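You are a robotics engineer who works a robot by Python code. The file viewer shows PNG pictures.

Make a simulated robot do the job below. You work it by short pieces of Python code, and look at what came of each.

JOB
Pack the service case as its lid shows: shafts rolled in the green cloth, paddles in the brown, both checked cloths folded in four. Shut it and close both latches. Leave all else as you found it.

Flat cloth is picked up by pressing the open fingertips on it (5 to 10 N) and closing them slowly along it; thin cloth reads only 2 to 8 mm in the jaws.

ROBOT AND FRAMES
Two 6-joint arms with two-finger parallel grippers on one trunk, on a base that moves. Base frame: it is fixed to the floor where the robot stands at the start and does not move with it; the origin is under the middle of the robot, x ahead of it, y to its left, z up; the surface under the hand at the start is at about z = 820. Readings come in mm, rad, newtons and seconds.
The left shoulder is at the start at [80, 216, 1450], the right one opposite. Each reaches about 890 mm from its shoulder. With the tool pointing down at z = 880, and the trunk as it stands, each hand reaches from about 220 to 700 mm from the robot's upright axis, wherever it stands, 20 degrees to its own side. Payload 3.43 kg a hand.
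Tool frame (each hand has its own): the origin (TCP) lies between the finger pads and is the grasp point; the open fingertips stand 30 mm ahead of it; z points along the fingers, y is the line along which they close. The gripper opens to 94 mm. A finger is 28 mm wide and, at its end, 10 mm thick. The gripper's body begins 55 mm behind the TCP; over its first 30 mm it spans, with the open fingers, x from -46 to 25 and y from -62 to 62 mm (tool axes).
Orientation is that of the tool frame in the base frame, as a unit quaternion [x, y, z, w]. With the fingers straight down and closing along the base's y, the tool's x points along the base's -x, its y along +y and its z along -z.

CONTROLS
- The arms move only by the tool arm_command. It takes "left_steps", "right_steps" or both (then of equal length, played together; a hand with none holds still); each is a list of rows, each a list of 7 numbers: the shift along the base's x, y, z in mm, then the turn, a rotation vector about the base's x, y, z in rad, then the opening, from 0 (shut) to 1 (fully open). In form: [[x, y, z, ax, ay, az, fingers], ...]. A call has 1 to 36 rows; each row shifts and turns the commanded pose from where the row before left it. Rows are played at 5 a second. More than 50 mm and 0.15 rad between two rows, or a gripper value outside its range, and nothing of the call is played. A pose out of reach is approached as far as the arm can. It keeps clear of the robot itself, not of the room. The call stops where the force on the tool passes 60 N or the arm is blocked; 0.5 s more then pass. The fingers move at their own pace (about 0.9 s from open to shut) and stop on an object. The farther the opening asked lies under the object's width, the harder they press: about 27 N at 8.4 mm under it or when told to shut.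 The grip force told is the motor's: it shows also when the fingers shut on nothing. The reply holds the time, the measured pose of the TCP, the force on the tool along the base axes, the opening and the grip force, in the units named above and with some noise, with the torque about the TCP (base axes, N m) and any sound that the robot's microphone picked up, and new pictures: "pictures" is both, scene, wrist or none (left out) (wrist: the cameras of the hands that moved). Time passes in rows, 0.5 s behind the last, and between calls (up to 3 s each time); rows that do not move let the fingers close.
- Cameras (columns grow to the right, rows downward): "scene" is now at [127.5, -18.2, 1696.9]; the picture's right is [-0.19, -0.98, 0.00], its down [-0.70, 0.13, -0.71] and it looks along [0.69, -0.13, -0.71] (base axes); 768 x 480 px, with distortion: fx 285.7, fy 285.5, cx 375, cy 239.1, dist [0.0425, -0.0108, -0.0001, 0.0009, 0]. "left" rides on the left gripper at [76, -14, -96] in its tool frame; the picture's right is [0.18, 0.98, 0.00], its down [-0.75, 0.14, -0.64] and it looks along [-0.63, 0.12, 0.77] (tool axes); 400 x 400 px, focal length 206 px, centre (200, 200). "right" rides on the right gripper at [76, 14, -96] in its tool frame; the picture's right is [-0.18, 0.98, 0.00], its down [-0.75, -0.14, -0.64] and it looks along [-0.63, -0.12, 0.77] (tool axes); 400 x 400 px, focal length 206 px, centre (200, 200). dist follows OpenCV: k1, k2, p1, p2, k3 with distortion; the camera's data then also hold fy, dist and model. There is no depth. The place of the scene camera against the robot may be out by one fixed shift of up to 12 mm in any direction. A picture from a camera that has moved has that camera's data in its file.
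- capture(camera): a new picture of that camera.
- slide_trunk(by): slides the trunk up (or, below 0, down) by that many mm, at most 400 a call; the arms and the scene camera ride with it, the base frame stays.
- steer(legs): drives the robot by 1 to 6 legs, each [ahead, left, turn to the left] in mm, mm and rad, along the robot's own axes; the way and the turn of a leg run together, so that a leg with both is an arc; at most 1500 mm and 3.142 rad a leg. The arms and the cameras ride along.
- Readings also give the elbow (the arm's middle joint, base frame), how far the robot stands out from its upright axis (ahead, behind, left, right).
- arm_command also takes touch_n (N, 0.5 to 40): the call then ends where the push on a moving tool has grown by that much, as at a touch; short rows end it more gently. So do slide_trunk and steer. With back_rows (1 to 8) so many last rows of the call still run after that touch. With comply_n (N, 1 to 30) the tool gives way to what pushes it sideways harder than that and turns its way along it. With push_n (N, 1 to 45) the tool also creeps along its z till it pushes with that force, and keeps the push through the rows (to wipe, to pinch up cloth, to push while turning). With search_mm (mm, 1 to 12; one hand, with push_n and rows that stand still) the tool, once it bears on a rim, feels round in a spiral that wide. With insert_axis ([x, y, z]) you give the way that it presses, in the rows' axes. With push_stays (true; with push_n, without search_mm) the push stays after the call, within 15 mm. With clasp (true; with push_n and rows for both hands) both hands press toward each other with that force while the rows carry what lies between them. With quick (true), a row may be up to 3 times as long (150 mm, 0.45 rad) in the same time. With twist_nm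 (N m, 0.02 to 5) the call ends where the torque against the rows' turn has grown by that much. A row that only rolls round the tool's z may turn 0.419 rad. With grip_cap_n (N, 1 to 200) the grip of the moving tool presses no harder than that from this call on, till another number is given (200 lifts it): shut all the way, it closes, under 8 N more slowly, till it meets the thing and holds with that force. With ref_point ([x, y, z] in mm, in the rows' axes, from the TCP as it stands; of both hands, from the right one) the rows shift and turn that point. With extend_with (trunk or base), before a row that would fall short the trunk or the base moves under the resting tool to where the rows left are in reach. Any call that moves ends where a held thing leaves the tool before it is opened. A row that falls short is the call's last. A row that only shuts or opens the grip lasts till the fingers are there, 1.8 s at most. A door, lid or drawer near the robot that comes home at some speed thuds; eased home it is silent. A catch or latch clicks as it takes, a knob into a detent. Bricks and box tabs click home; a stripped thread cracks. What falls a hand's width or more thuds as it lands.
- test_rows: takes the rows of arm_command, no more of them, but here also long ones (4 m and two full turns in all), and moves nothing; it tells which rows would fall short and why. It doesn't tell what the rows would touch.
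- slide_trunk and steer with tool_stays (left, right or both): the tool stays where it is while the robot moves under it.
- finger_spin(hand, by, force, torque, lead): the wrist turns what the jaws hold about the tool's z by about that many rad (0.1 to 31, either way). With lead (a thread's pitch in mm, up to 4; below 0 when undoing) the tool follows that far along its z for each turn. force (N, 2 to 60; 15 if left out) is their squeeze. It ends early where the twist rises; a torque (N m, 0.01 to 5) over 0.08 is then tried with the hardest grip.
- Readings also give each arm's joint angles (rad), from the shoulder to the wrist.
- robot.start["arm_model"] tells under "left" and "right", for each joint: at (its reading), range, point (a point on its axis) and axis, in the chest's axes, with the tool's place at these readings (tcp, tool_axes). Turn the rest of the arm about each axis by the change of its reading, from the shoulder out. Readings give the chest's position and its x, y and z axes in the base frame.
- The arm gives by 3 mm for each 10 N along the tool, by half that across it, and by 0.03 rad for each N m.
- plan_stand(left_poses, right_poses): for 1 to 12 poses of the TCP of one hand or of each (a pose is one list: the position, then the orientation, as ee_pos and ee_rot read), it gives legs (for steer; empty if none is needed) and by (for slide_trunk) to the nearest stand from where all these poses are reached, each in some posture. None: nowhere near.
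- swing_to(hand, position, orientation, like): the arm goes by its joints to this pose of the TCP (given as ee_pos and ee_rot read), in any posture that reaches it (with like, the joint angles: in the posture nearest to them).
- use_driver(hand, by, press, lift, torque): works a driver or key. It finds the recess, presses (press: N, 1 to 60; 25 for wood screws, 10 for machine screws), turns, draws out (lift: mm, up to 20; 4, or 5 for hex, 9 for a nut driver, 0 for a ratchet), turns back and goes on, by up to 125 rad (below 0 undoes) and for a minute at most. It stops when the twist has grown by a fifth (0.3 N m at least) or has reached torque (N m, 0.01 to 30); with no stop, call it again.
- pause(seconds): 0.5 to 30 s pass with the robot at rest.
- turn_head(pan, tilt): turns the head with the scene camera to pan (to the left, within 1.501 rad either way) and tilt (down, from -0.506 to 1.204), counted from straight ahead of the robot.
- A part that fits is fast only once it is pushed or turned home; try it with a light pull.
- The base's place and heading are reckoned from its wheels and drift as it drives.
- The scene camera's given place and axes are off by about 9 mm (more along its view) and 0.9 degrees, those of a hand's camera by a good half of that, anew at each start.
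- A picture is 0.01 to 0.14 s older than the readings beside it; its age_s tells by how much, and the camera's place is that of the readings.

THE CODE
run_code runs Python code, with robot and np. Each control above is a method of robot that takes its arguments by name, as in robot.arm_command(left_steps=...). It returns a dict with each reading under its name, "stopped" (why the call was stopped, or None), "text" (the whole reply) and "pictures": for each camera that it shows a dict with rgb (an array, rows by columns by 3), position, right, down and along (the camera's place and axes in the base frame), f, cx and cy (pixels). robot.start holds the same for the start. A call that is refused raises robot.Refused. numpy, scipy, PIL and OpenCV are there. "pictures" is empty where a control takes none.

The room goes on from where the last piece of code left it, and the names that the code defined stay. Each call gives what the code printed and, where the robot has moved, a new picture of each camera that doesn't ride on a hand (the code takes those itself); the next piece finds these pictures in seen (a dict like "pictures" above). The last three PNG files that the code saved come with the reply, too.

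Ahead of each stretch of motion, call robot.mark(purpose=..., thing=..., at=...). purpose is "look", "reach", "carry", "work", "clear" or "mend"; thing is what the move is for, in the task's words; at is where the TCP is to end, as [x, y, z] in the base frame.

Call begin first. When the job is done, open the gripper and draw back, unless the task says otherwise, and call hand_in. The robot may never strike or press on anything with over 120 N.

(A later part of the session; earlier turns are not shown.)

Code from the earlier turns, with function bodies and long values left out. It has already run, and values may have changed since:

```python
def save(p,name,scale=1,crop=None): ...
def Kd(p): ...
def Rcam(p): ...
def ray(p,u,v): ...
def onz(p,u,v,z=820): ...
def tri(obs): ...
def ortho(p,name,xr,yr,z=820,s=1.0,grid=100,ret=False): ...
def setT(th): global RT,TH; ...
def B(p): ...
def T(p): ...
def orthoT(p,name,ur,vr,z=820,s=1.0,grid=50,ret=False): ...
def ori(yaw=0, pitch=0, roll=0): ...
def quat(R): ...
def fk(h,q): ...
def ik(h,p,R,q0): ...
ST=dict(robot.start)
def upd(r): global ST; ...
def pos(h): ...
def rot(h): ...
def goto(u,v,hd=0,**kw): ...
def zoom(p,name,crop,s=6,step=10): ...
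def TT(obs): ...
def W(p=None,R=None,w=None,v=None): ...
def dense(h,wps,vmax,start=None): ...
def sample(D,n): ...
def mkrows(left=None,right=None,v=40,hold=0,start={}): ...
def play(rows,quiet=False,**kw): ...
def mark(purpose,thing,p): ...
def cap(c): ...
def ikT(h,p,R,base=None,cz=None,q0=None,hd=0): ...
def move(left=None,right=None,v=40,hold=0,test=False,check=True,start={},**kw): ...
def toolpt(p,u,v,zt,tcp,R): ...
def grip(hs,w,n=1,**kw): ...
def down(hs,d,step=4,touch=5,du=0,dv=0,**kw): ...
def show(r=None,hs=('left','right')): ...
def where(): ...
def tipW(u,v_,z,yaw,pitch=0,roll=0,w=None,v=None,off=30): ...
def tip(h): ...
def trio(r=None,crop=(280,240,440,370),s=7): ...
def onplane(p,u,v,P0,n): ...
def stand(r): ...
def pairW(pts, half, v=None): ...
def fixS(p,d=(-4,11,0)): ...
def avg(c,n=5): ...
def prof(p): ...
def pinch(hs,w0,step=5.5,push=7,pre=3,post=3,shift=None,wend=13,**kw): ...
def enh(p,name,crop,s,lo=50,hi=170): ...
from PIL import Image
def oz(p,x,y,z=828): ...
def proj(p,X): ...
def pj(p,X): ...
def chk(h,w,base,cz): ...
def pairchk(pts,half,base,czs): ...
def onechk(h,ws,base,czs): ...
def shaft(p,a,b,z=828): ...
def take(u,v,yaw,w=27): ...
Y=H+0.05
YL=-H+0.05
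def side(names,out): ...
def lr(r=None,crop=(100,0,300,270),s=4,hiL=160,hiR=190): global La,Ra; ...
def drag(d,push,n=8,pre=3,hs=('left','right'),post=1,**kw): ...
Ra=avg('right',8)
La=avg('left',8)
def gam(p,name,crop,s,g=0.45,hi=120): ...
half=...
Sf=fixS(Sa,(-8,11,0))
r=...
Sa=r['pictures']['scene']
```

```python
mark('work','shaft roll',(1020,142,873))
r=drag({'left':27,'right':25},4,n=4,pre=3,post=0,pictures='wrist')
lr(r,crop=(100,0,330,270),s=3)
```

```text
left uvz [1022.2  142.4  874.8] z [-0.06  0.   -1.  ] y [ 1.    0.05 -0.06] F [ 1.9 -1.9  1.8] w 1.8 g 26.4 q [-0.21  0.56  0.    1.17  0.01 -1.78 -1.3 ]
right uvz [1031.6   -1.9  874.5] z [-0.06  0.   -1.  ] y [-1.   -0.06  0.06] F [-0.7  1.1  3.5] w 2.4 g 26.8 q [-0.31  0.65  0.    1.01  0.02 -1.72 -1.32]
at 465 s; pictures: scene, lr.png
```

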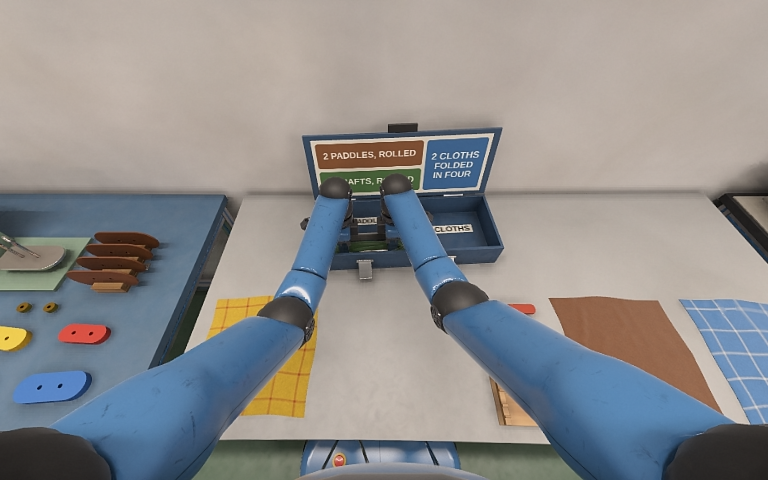

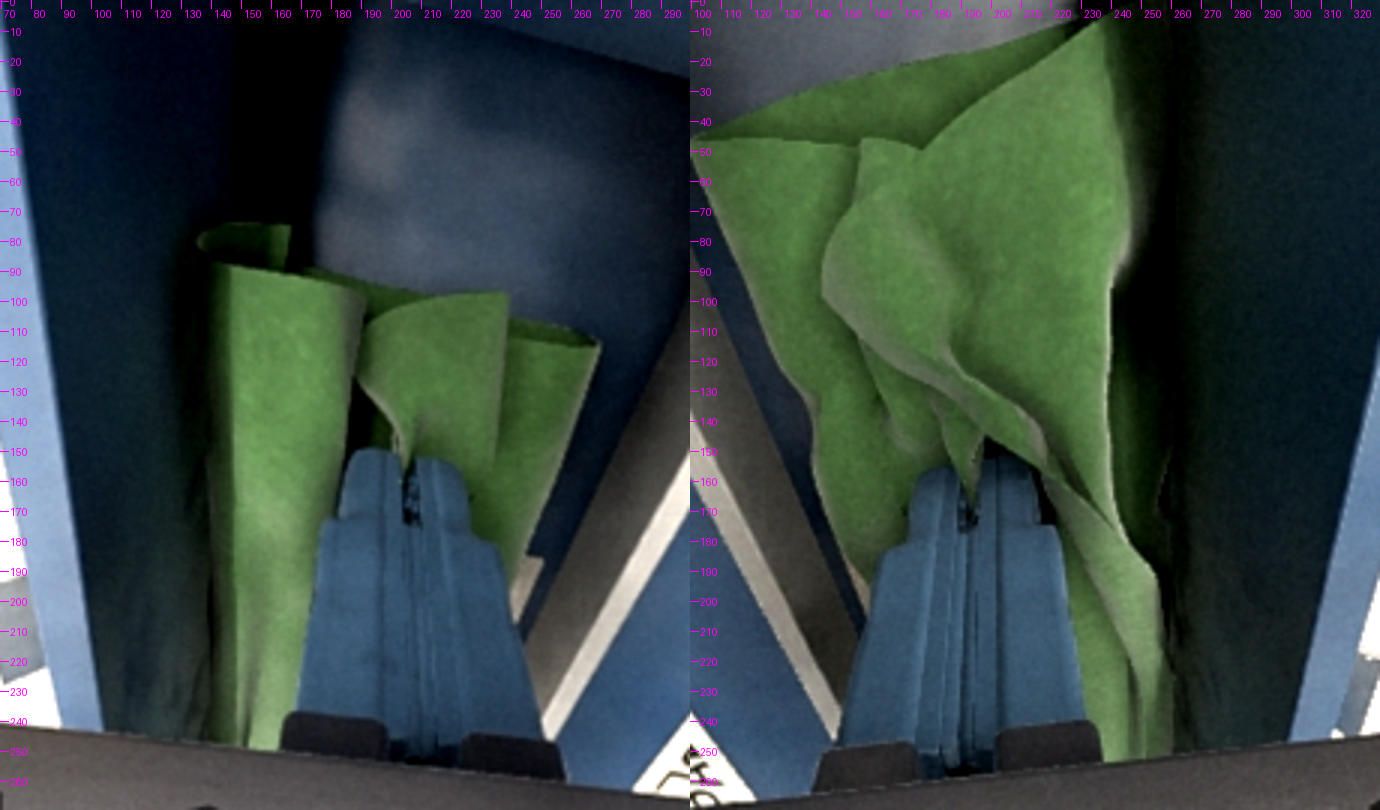

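```python
r=grip(['left','right'],14,2,quiet=True)
mark('reach','green cloth',(1000,150,915))
r=move(left=[tipW(1022,143,866,YL,-0.04,0,14,12),tipW(1008,150,890,YL,-0.03,0,24,14)],
       right=[tipW(1031,-2,866,Y,-0.04,0,14,12),tipW(1018,-15,890,Y,-0.03,0,24,14)],hold=2)
La=avg('left');Ra=avg('right')
gam(La,'/tmp/a.png',(130,30,280,270),5,0.7,130); gam(Ra,'/tmp/b.png',(110,10,280,250),5,0.7,150); side(['/tmp/a.png','/tmp/b.png'],'lr.png')
```

```text
left uvz [1008.6  149.9  919.6] z [-0.03  0.   -1.  ] y [ 1.    0.05 -0.03] F [-0.6 -0.8 -0.4] w 24.8 g 0.0 q [-0.21  0.51  0.    1.39  0.   -1.93 -1.31]
right uvz [1018.7  -15.4  917.5] z [-0.04 -0.01 -1.  ] y [-1.   -0.05  0.04] F [-0.8  1.3 -0.4] w 22.4 g 0.1 q [-0.3   0.59  0.    1.25  0.   -1.88 -1.32]
at 473 s; pictures: scene, lr.png
```

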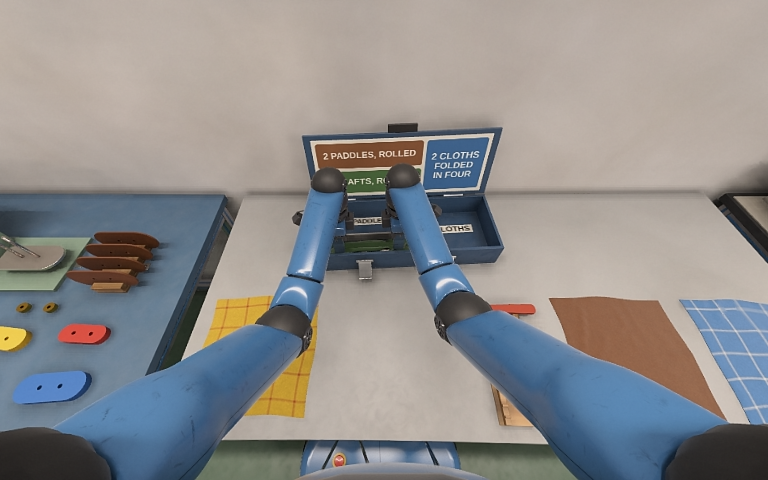

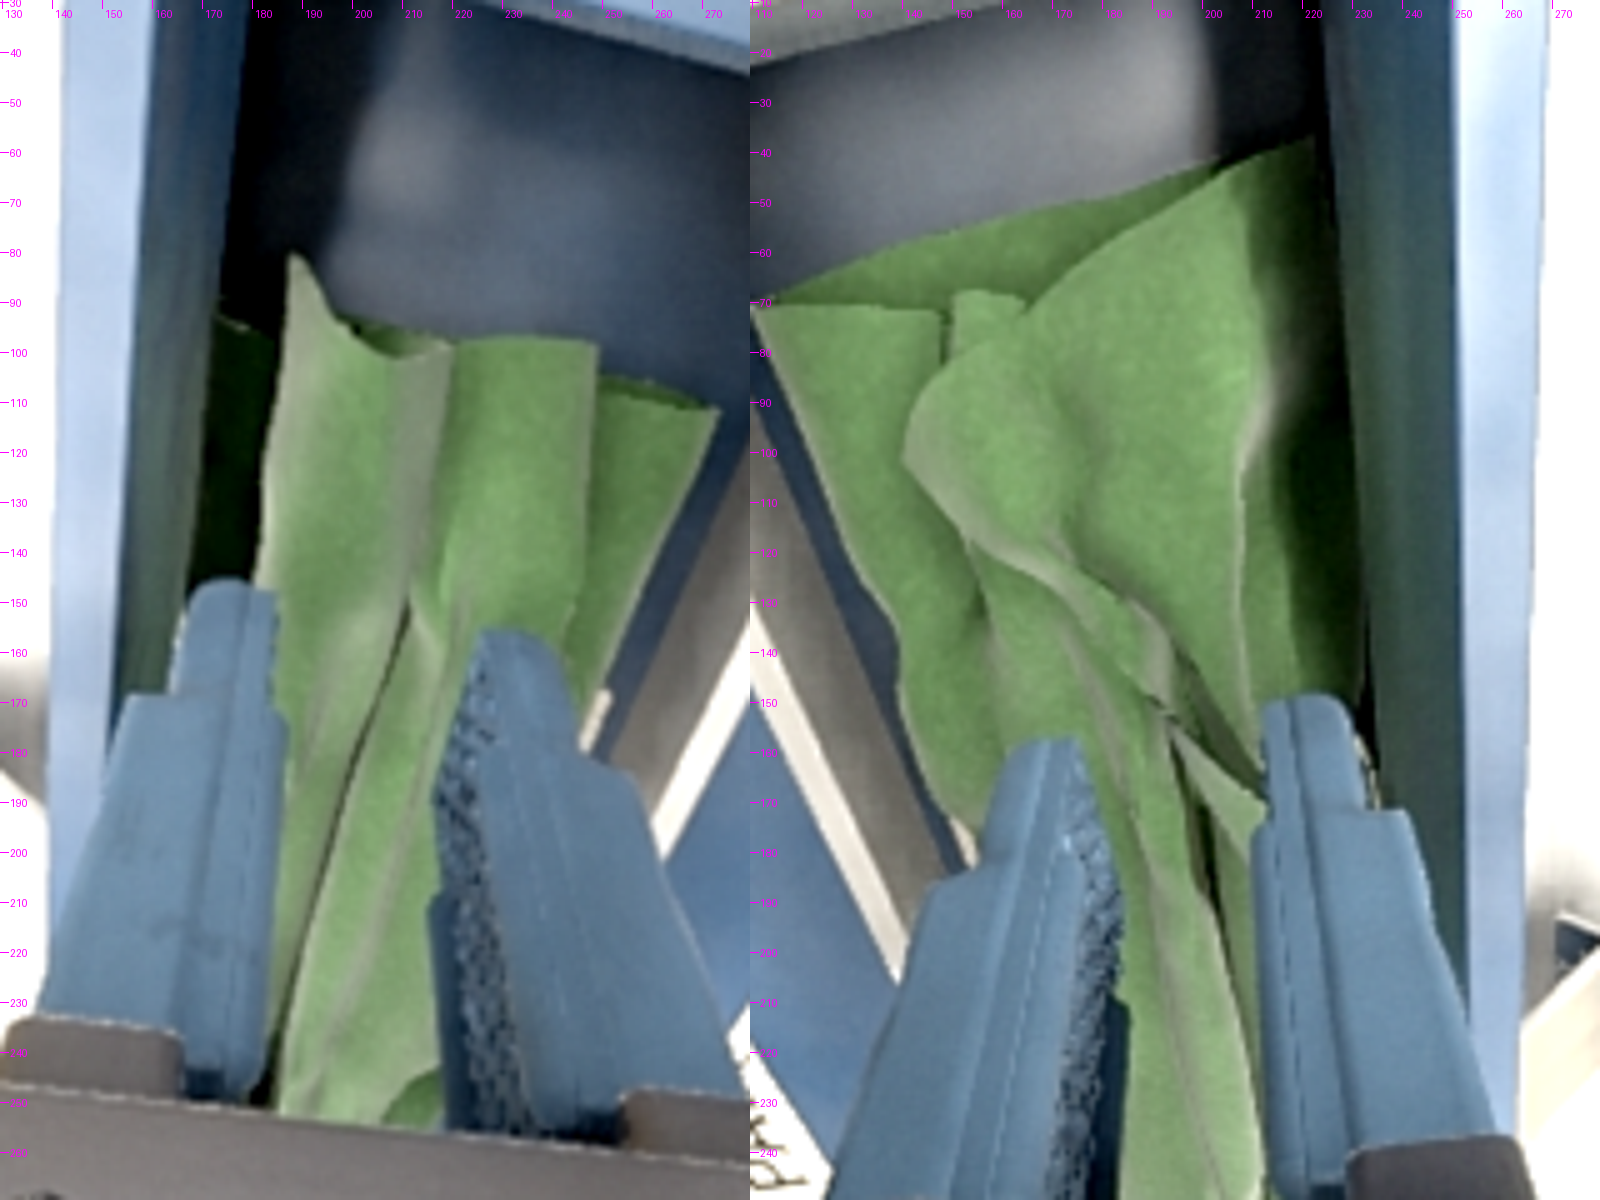

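```python
for z in (845,860):
    print(z)
    for q in [(188,81),(182,140),(206,101),(219,99),(211,150),(221,150),(249,100),(273,112)]: print(' L',q,oz(La,*q,z))
    for q in [(141,100),(152,117),(170,126),(190,147),(196,157),(212,172),(208,105),(222,38),(111,72)]: print(' R',q,oz(Ra,*q,z))
print('LR',TT([(La,185,252),(Ra,196,157)]),TT([(La,211,150),(Ra,212,245)]))
Sa=avg('scene'); enh(Sa,'s.png',(325,225,410,265),16,10,130)
orthoT({**La,'rgb':255*np.clip(La['rgb']/130,0,1)**.8},'/tmp/a.png',(960,1090),(20,220),z=850,s=4,grid=20)
orthoT({**Ra,'rgb':255*np.clip(Ra['rgb']/150,0,1)**.8},'/tmp/b.png',(960,1090),(-100,100),z=850,s=4,grid=20); side(['/tmp/a.png','/tmp/b.png'],'o.png')
```

```text
845
 L (188, 81) [986.3 194.5 845. ]
 L (182, 140) [990.3 148.9 845. ]
 L (206, 101) [1002.6  184.6  845. ]
 L (219, 99) [1012.   188.4  845. ]
 L (211, 150) [1017.4  146.1  845. ]
 L (221, 150) [1026.1  148.4  845. ]
 L (249, 100) [1034.5  193.3  845. ]
 L (273, 112) [1056.3  189.7  845. ]
 R (141, 100) [1055.9  -57.3  845. ]
 R (152, 117) [1051.3  -43.9  845. ]
 R (170, 126) [1038.8  -34.8  845. ]
 R (190, 147) [1025.6  -14.1  845. ]
 R (196, 157) [1021.8   -3.6  845. ]
 R (212, 172) [1008.9   14.6  845. ]
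 R (208, 105) [1005.9  -46.3  845. ]
 R (222, 38) [992.3 -85.8 845. ]
 R (111, 72) [1070.8  -77.8  845. ]
860
 L (188, 81) [986.9 197.2 860. ]
 L (182, 140) [990.6 155.5 860. ]
 L (206, 101) [1001.8  188.1  860. ]
 L (219, 99) [1010.3  191.6  860. ]
 L (211, 150) [1015.3  153.   860. ]
 L (221, 150) [1023.2  155.   860. ]
 L (249, 100) [1030.9  196.1  860. ]
 L (273, 112) [1050.8  192.8  860. ]
 R (141, 100) [1052.1  -60.3  860. ]
 R (152, 117) [1047.9  -48.1  860. ]
 R (170, 126) [1036.4  -39.8  860. ]
 R (190, 147) [1024.4  -20.9  860. ]
 R (196, 157) [1021.   -11.4  860. ]
 R (212, 172) [1009.2    5.2  860. ]
 R (208, 105) [1006.5  -50.3  860. ]
 R (222, 38) [994.1 -86.3 860. ]
 R (111, 72) [1065.7  -79.   860. ]
LR (array([1022.4,   -4.6,  847.1]), array([0.7, 0.7])) (array([1019.9,  140.6,  832.8]), array([0.7, 0.7]))
at 473 s; pictures: s.png, o.png
```

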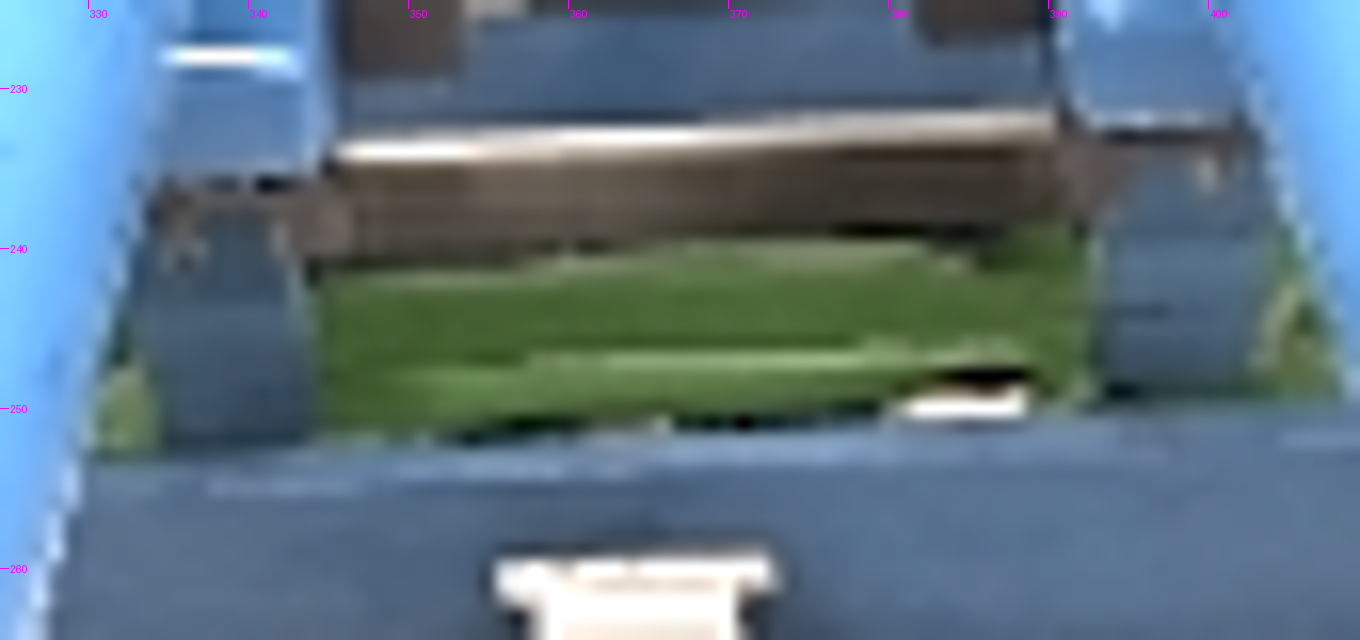

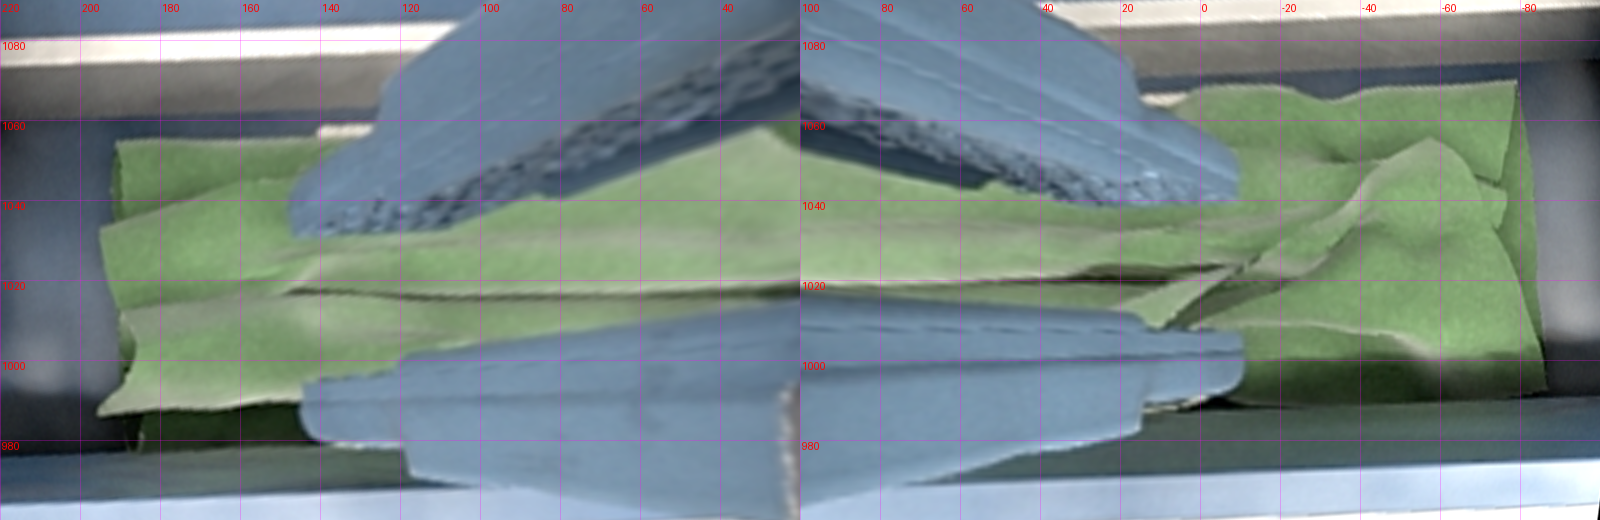

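```python
import inspect
where()
```

```text
base [426.  46.] 0.0 chest z 1354.4 t 473.3
at 473 s; pictures: none, as the robot has not moved
```

```python
show()
La=avg('left'); Ra=avg('right'); Sa=avg('scene')
gam(La,'L.png',(0,0,400,400),2.4,0.6,200)
gam(Ra,'R.png',(0,0,400,400),2.4,0.6,200)
from PIL import Image
Image.fromarray(np.clip(Sa['rgb'],0,255).astype(np.uint8)).resize((1536,960),Image.LANCZOS).save('S.png')
```

```text
left uvz [1008.6  149.9  919.6] z [-0.03  0.   -1.  ] y [ 1.    0.05 -0.03] F [-0.6 -0.8 -0.4] w 24.8 g 0.0 q [-0.21  0.51  0.    1.39  0.   -1.93 -1.31]
right uvz [1018.7  -15.4  917.5] z [-0.04 -0.01 -1.  ] y [-1.   -0.05  0.04] F [-0.8  1.3 -0.4] w 22.4 g 0.1 q [-0.3   0.59  0.    1.25  0.   -1.88 -1.32]
Traceback (most recent call last):
  File "code133", line 3, in <module>
    gam(La,'L.png',(0,0,400,400),2.4,0.6,200)
    ~~~^^^^^^^^^^^^^^^^^^^^^^^^^^^^^^^^^^^^^^
  File "code124", line 3, in gam
    q={'rgb':255*np.clip(np.asarray(p['rgb'],float)/hi,0,1)**g}; enh(q,name,crop,s,40,255)
                                                                 ~~~^^^^^^^^^^^^^^^^^^^^^^
  File "code67", line 6, in enh
    zoom({'rgb':np.pad(im,((crop[1],0),(crop[0],0),(0,0)))},name,crop,s,10)
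    ~~~~^^^^^^^^^^^^^^^^^^^^^^^^^^^^^^^^^^^^^^^^^^^^^^^^^^^^^^^^^^^^^^^^^^^
  File "code5", line 4, in zoom
    I=Image.fromarray(im).resize((im.shape[1]*s,im.shape[0]*s),Image.BICUBIC);D=ImageDraw.Draw(I,'RGBA')
TypeError: 'float' object cannot be interpreted as an integer
at 473 s; pictures: none, as the robot has not moved
```

```python
gam(La,'L.png',(0,0,400,400),3,0.6,200)
gam(Ra,'R.png',(0,0,400,400),3,0.6,200)
from PIL import Image
Image.fromarray(np.clip(Sa['rgb'],0,255).astype(np.uint8)).resize((1536,960),Image.LANCZOS).save('S.png')
```

```text
at 473 s; pictures: L.png, R.png, S.png
```

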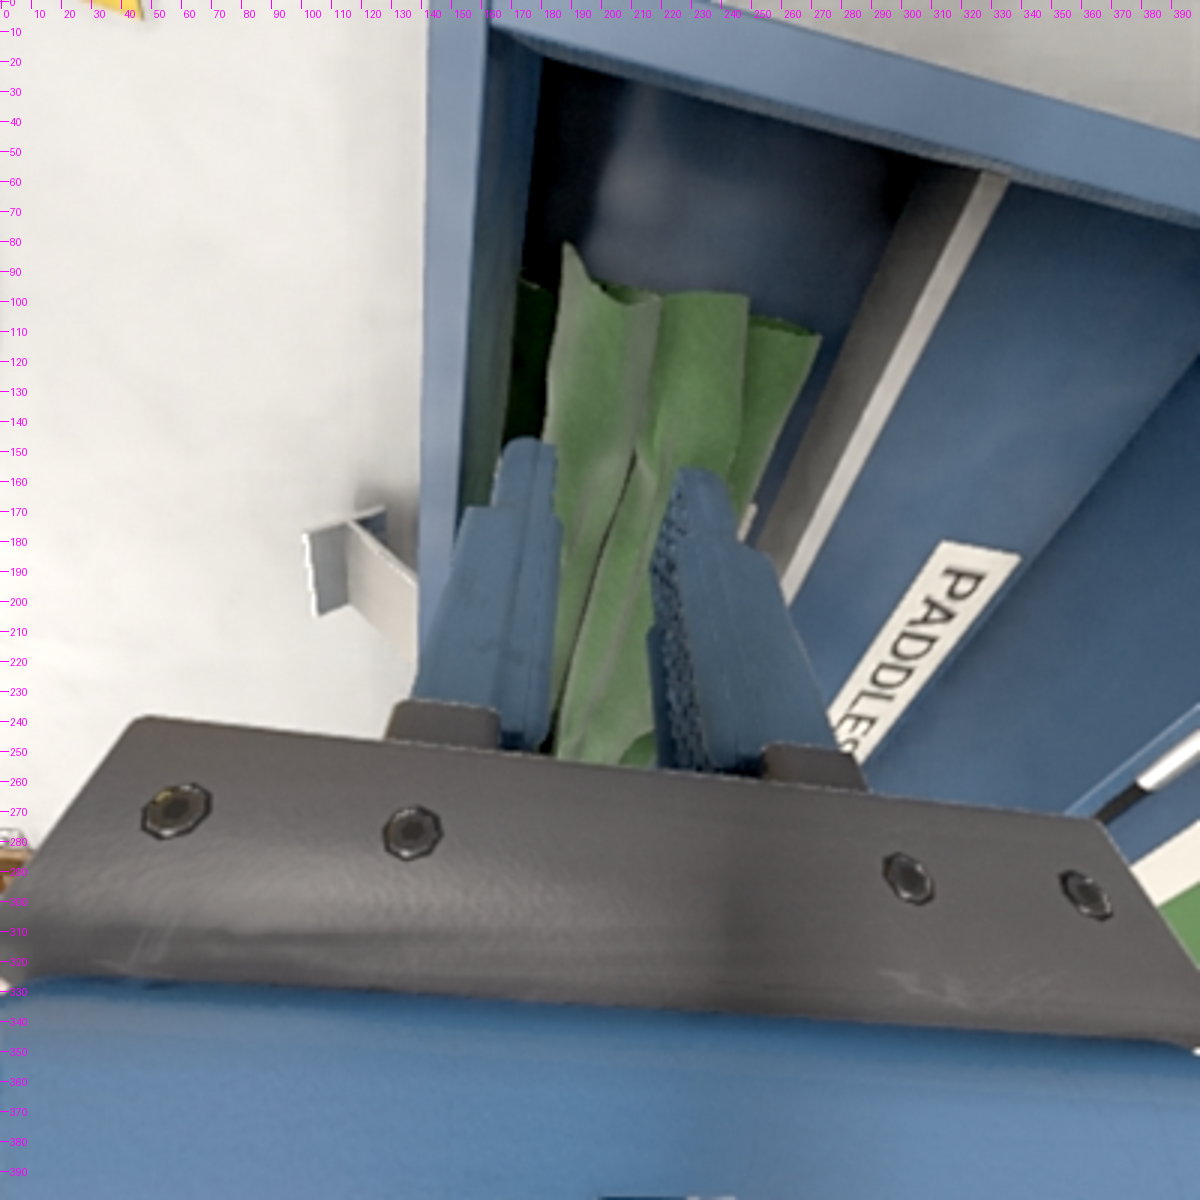

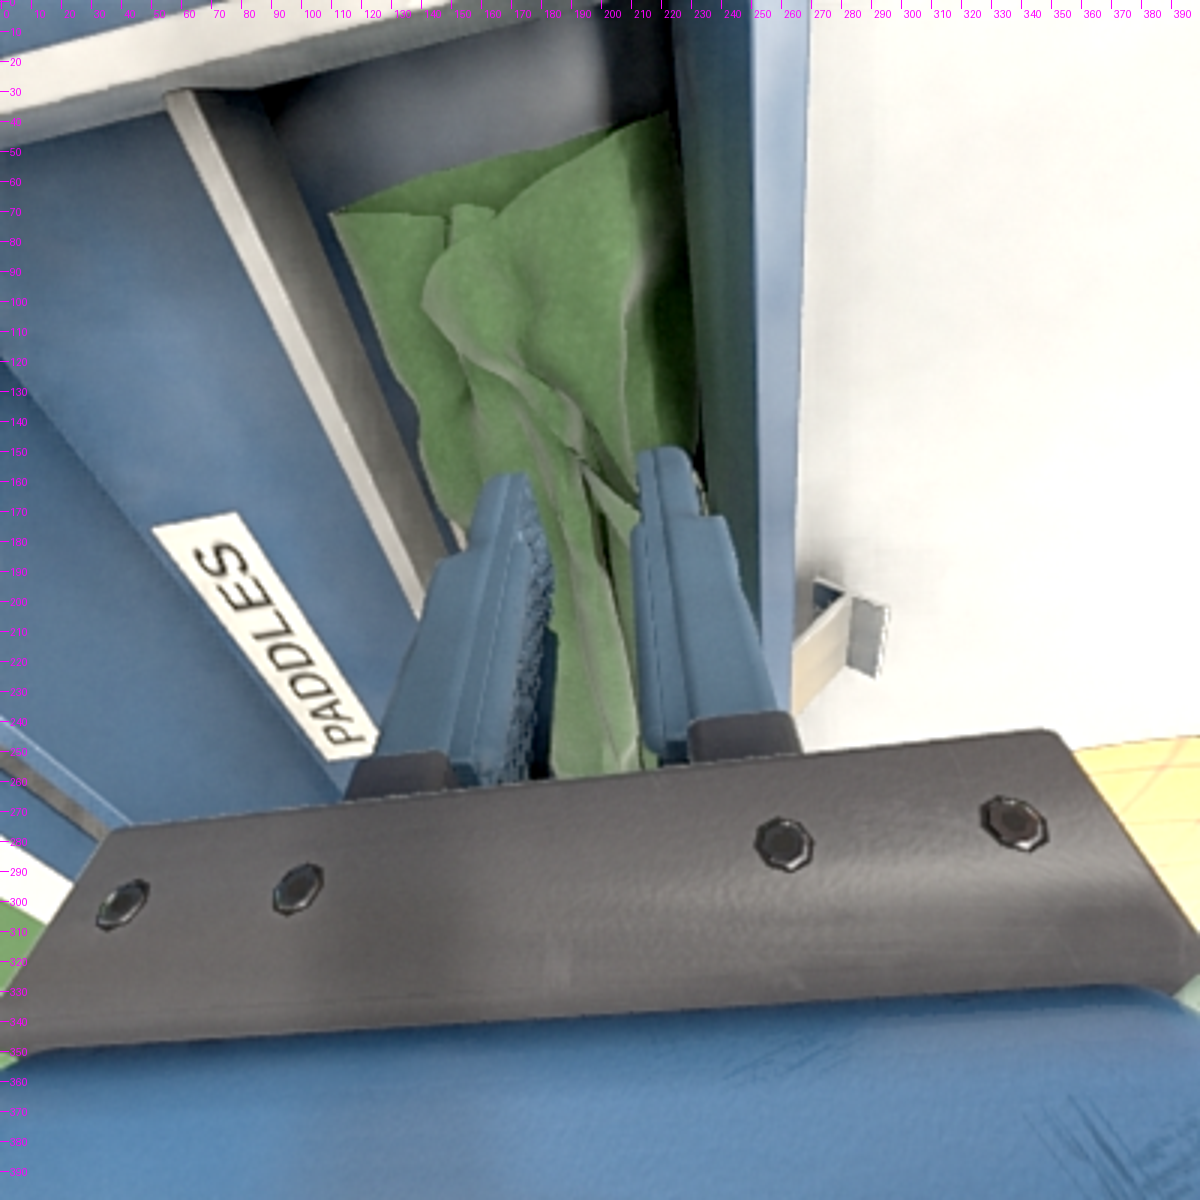

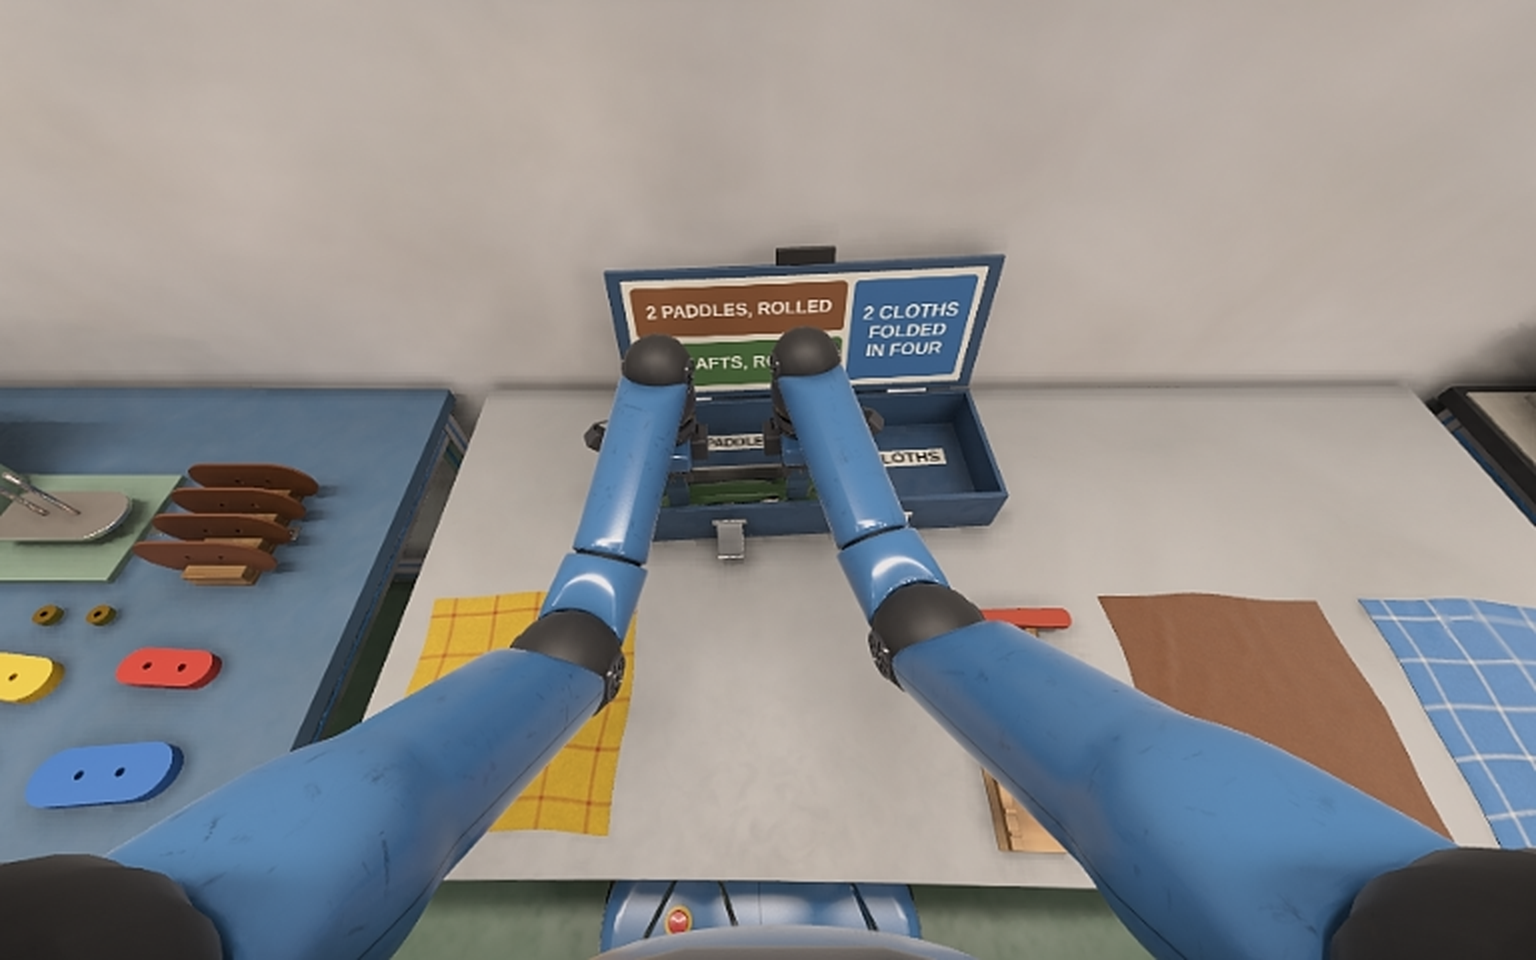

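```python
enh(La,'L.png',(150,60,290,270),6,10,170)
enh(Ra,'R.png',(100,20,250,270),5,10,190)
enh(Sa,'S.png',(320,215,420,270),12,10,140)
for f in ['move','pinch','grip','down','drag','pairW','tipW','play']:
    import dis
    print(f, globals()[f].__doc__)
```

```text
move None
pinch None
grip None
down None
drag None
pairW None
tipW None
play None
at 473 s; pictures: L.png, R.png, S.png
```

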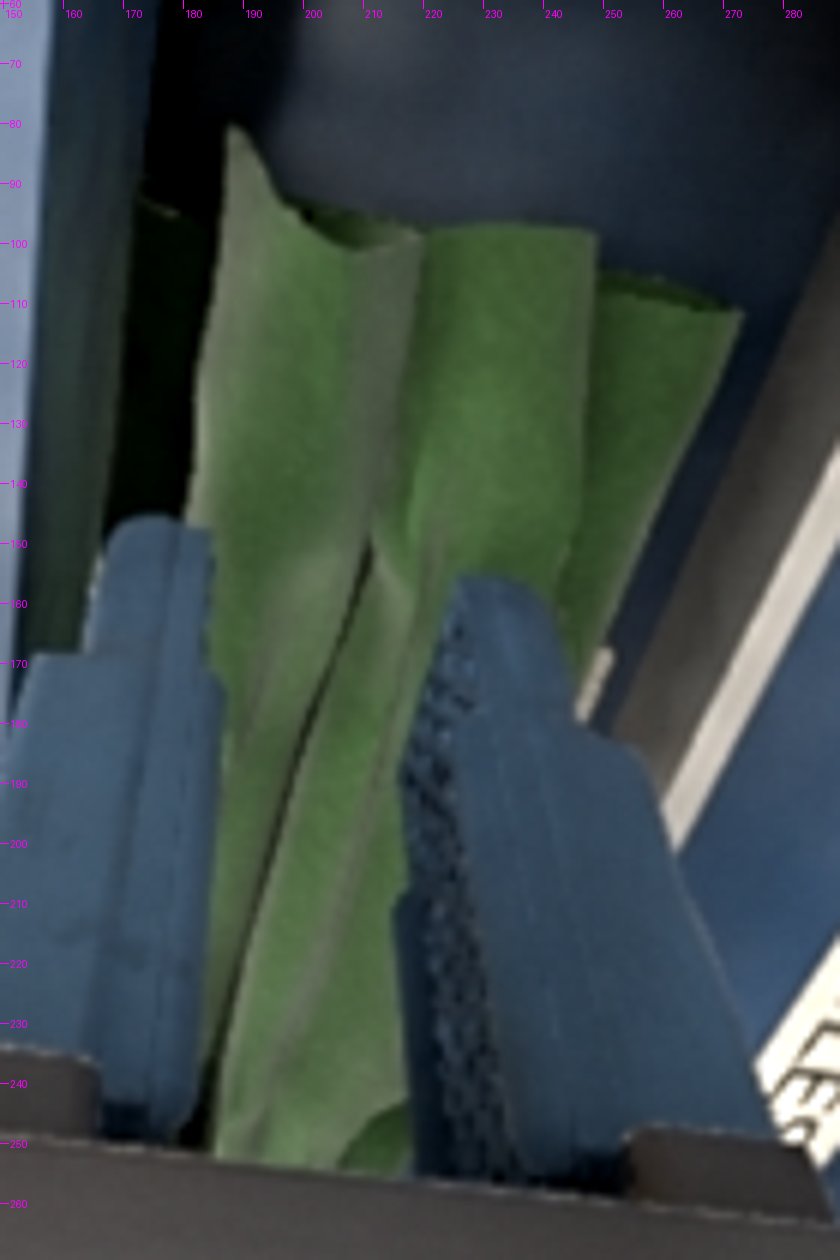

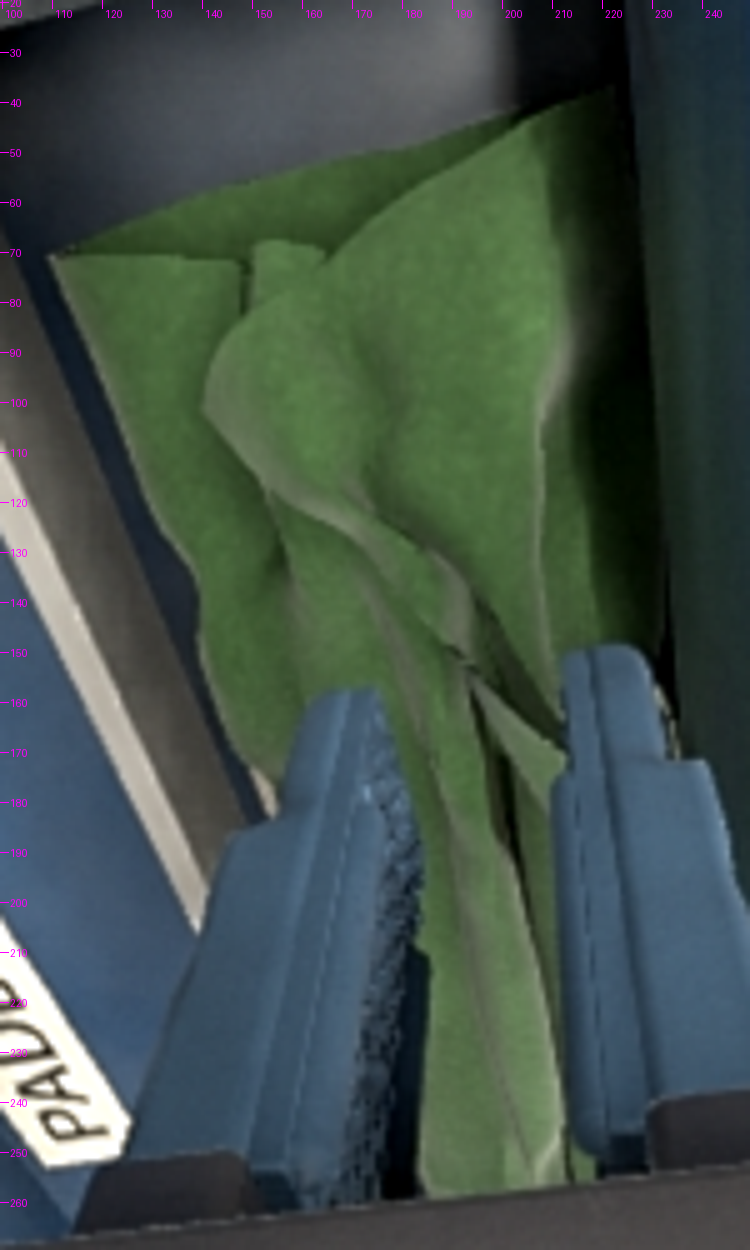

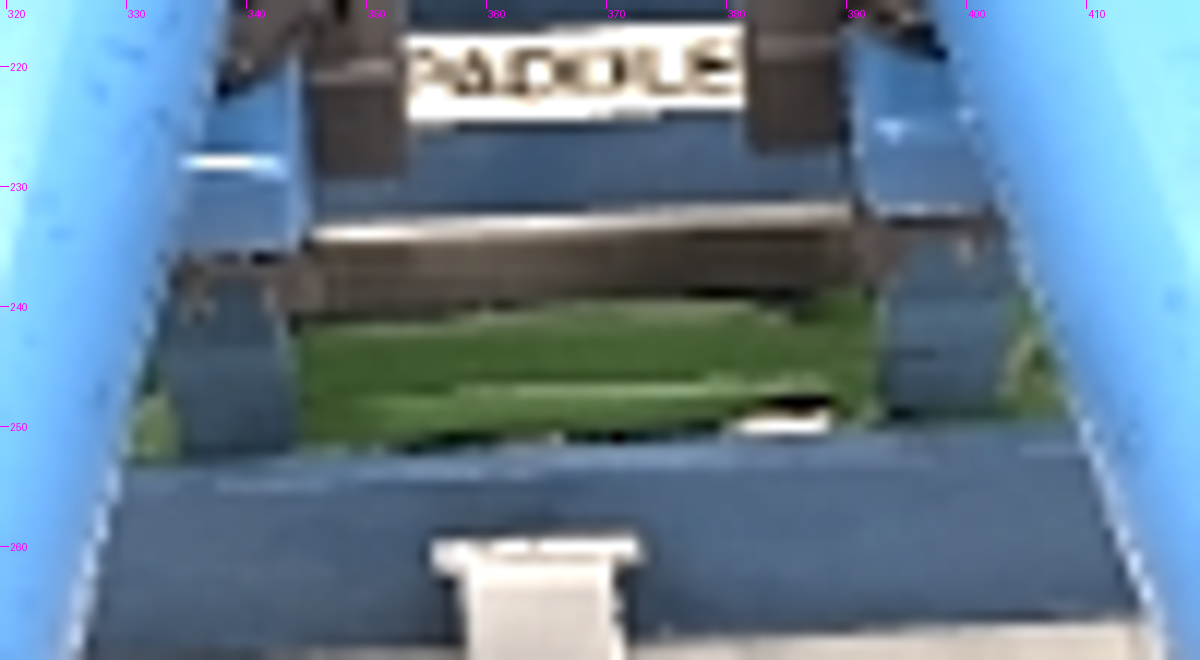

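```python
for z in (835,845):
    print('z',z)
    for n,(x,y) in dict(ridge1=(211,90),ridge2=(207,105),ridge3=(207,130),ridge4=(209,155),corner=(140,100),e1=(150,115),e2=(168,124),e3=(185,143),e4=(192,152),side1=(165,72),side2=(200,45),side3=(221,38),foot=(230,120)).items():
        print(' R',n,np.round(oz(Ra,x,y,z),1))
    for n,(x,y) in dict(corner=(188,80),e1=(185,110),e2=(182,140),val=(207,101),val2=(200,140),ridge=(219,99),ridge2=(212,145),inner=(249,98),loop=(273,111),foot=(172,92)).items():
        print(' L',n,np.round(oz(La,x,y,z),1))
```

```text
z 835
 R ridge1 [1002.   -54.4  835. ]
 R ridge2 [1006.4  -43.8  835. ]
 R ridge3 [1008.8  -23.1  835. ]
 R ridge4 [1009.7    1.4  835. ]
 R corner [1059.3  -55.4  835. ]
 R e1 [1054.7  -43.   835. ]
 R e2 [1041.6  -33.4  835. ]
 R e3 [1030.3  -14.1  835. ]
 R e4 [1025.3   -4.2  835. ]
 R side1 [1034.8  -71.3  835. ]
 R side2 [1006.7  -83.7  835. ]
 R side3 [991.8 -85.5 835. ]
 R foot [988.1 -28.8 835. ]
 L corner [985.8 193.5 835. ]
 L e1 [987.8 171.1 835. ]
 L e2 [990.2 144.5 835. ]
 L val [1004.   182.5  835. ]
 L val2 [1006.3  148.6  835. ]
 L ridge [1013.1  186.3  835. ]
 L ridge2 [1018.4  146.7  835. ]
 L inner [1036.4  192.9  835. ]
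 L loop [1059.6  188.4  835. ]
 L foot [975.  182.1 835. ]
z 845
 R ridge1 [1002.5  -56.4  845. ]
 R ridge2 [1006.7  -46.4  845. ]
 R ridge3 [1009.   -26.9  845. ]
 R ridge4 [1009.8   -3.8  845. ]
 R corner [1056.7  -57.4  845. ]
 R e1 [1052.4  -45.7  845. ]
 R e2 [1040.   -36.6  845. ]
 R e3 [1029.3  -18.4  845. ]
 R e4 [1024.6   -9.1  845. ]
 R side1 [1033.6  -72.5  845. ]
 R side2 [1007.   -84.1  845. ]
 R side3 [992.9 -85.9 845. ]
 R foot [989.4 -32.3 845. ]
 L corner [986.2 195.2 845. ]
 L e1 [988.1 174.1 845. ]
 L e2 [990.3 148.9 845. ]
 L val [1003.4  184.8  845. ]
 L val2 [1005.6  152.8  845. ]
 L ridge [1012.   188.4  845. ]
 L ridge2 [1017.   150.9  845. ]
 L inner [1034.   194.6  845. ]
 L loop [1055.9  190.4  845. ]
 L foot [976.  184.4 845. ]
at 473 s; pictures: none, as the robot has not moved
```

```python
La0,Ra0=La,Ra
mark('reach','green cloth',(995,178,863))
r=move(left=[tipW(996,172,875,YL,-0.07,w=17),tipW(993.5,178,858,YL,-0.08,w=17)],
       right=[tipW(1010,-42,875,Y,-0.07,w=24),tipW(1008,-48,858,Y,-0.08,w=24)],v=40,touch_n=8)
print(np.round(tip('left'),1),np.round(tip('right'),1))
La=avg('left');Ra=avg('right')
enh(La,'L.png',(130,60,300,270),5,10,170)
enh(Ra,'R.png',(80,40,260,270),5,10,190)
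```

```text
STOPPED: stopped in row 2 (left hand): the force on the tool changed by as much as was asked; the commanded pose now lies on the row's line, as far along as the tool got
left uvz [998.6 172.2 901.4] z [-0.07 -0.   -1.  ] y [ 1.    0.04 -0.07] F [0.5 1.1 0.8] w 17.8 g 0.1 q [-0.16  0.48  0.    1.38  0.02 -1.93 -1.36]
right uvz [1011.7  -44.1  897.1] z [-0.06  0.   -1.  ] y [-1.   -0.05  0.06] F [ 2.4 -0.3  0. ] w 24.1 g 0.0 q [-0.24  0.55  0.    1.26  0.02 -1.87 -1.37]
[996.4 172.  871.5] [1009.8  -44.   867.2]
at 476 s; pictures: scene, L.png, R.png
```

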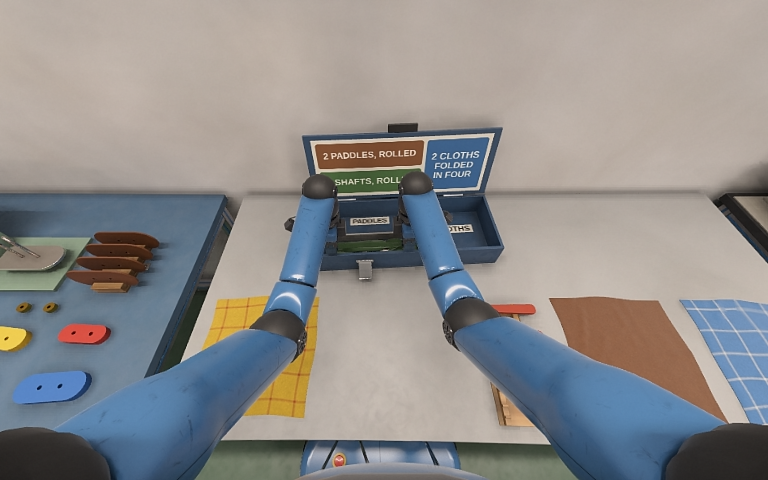

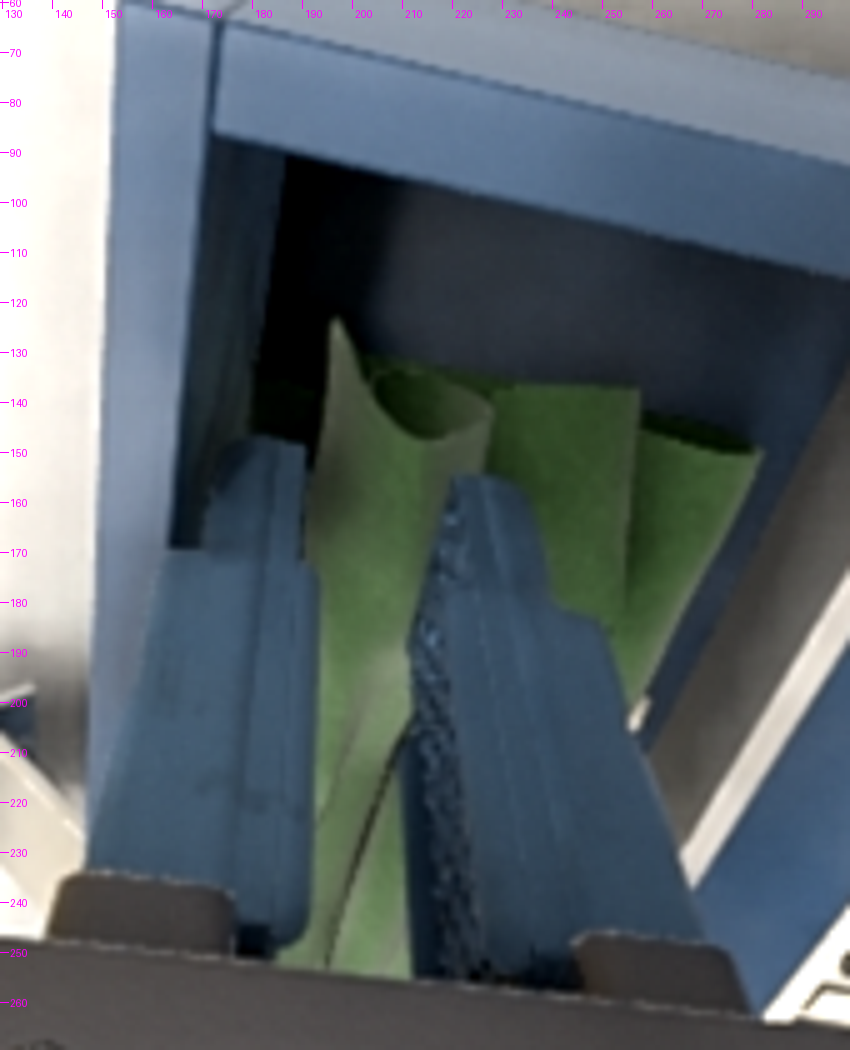

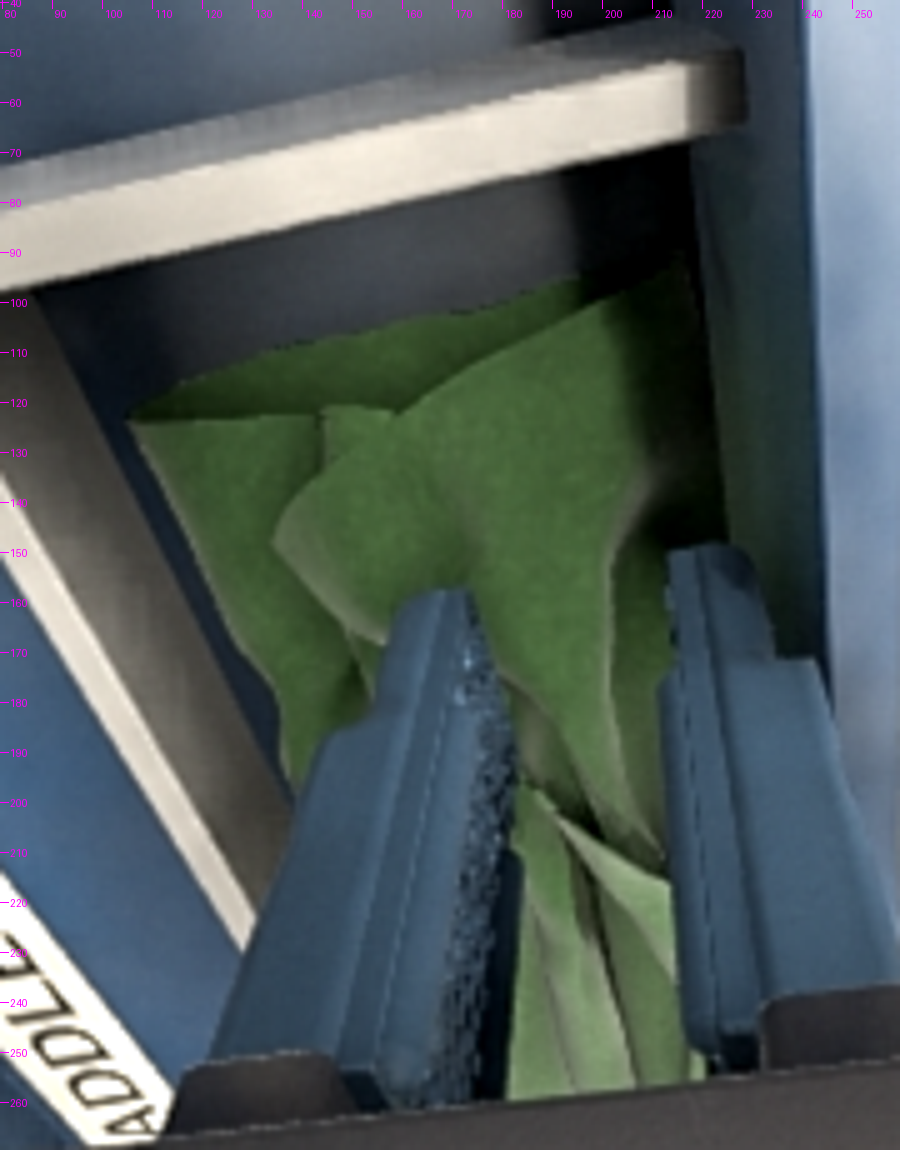

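```python
def tri2(p,a,q,b):
    # intersect two pixel rays given by oz at two heights
    A0=np.array(oz(p,*a,800.));A1=np.array(oz(p,*a,900.));B0=np.array(oz(q,*b,800.));B1=np.array(oz(q,*b,900.))
    d1=A1-A0;d2=B1-B0
    t=np.linalg.lstsq(np.c_[d1,-d2],B0-A0,rcond=None)[0]
    P=A0+t[0]*d1;Q=B0+t[1]*d2
    return np.round((P+Q)/2,1),round(float(np.linalg.norm(P-Q)),1)
print('L corner',tri2(La0,(188,80),La,(196.5,123)))
print('L ridge',tri2(La0,(219.5,99),La,(228,141)))
print('L valley',tri2(La0,(208,101),La,(215,147.5)))
print('L inner',tri2(La0,(249,98),La,(257.5,137)))
print('L loop',tri2(La0,(273,111),La,(282,150)))
print('L dark',tri2(La0,(211,150),La,(213,203)))
print('R loop',tri2(Ra0,(109,71),Ra,(105,123)))
print('R corner',tri2(Ra0,(140,100),Ra,(134,148)))
print('R pleat',tri2(Ra0,(150,68),Ra,(144,121)))
print('R cross',tri2(Ra0,(165,72),Ra,(159,122)))
print('R ridge',tri2(Ra0,(208,100),Ra,(202,150)))
print('R front',tri2(Ra0,(221,38),Ra,(215,91)))
print('R e4',tri2(Ra0,(192,152),Ra,(191,203)))
```

```text
L corner (array([986.5, 195.9, 849.2]), 0.3)
L ridge (array([1011.8,  190.2,  852.8]), 0.6)
L valley (array([1002.4,  190.8,  870.4]), 0.3)
L inner (array([1035.8,  193.5,  838.1]), 0.3)
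L loop (array([1057. ,  190.1,  842.9]), 0.5)
L dark (array([1007.3,  174.9,  908.2]), 2.3)
R loop (array([1073. ,  -78.2,  841.6]), 0.4)
R corner (array([1057.4,  -57.5,  844.7]), 1.4)
R pleat (array([1043.6,  -76.5,  846.1]), 1.0)
R cross (array([1034.8,  -71.9,  839. ]), 0.9)
R ridge (array([1006.5,  -52.6,  855.8]), 1.0)
R front (array([991.9, -85.6, 835.9]), 0.0)
R e4 (array([1021. ,  -27.6,  883.4]), 1.7)
at 476 s; pictures: none, as the robot has not moved
```

```python
r=move(left=[tipW(1000,170,866,YL,-0.22,w=17),tipW(996.5,170,852,YL,-0.25,w=17),tipW(994,170,838,YL,-0.25,w=17)],
       right=[tipW(1012,-46,864,Y,-0.2,w=21),tipW(1008.5,-46,852,Y,-0.22,w=21),tipW(1006,-46,837.5,Y,-0.22,w=21)],v=25,touch_n=8)
print(np.round(tip('left'),1),np.round(tip('right'),1))
La=avg('left');Ra=avg('right')
enh(La,'L.png',(130,80,300,270),5,10,170)
enh(Ra,'R.png',(80,80,260,270),5,10,190)
```

```text
left uvz [1001.4  170.5  867. ] z [-0.24  0.   -0.97] y [ 0.97  0.05 -0.24] F [4.2 1.2 1.8] w 16.4 g 0.1 q [-0.16  0.6   0.    1.06  0.04 -1.9  -1.35]
right uvz [1012.3  -45.4  867.3] z [-0.22 -0.01 -0.98] y [-0.97 -0.05  0.22] F [ 0.2  0.2 -0.5] w 20.6 g 0.0 q [-0.23  0.65  0.    0.96  0.05 -1.84 -1.39]
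[994.1 170.6 837.9] [1005.6  -45.6  838. ]
at 478 s; pictures: scene, L.png, R.png
```

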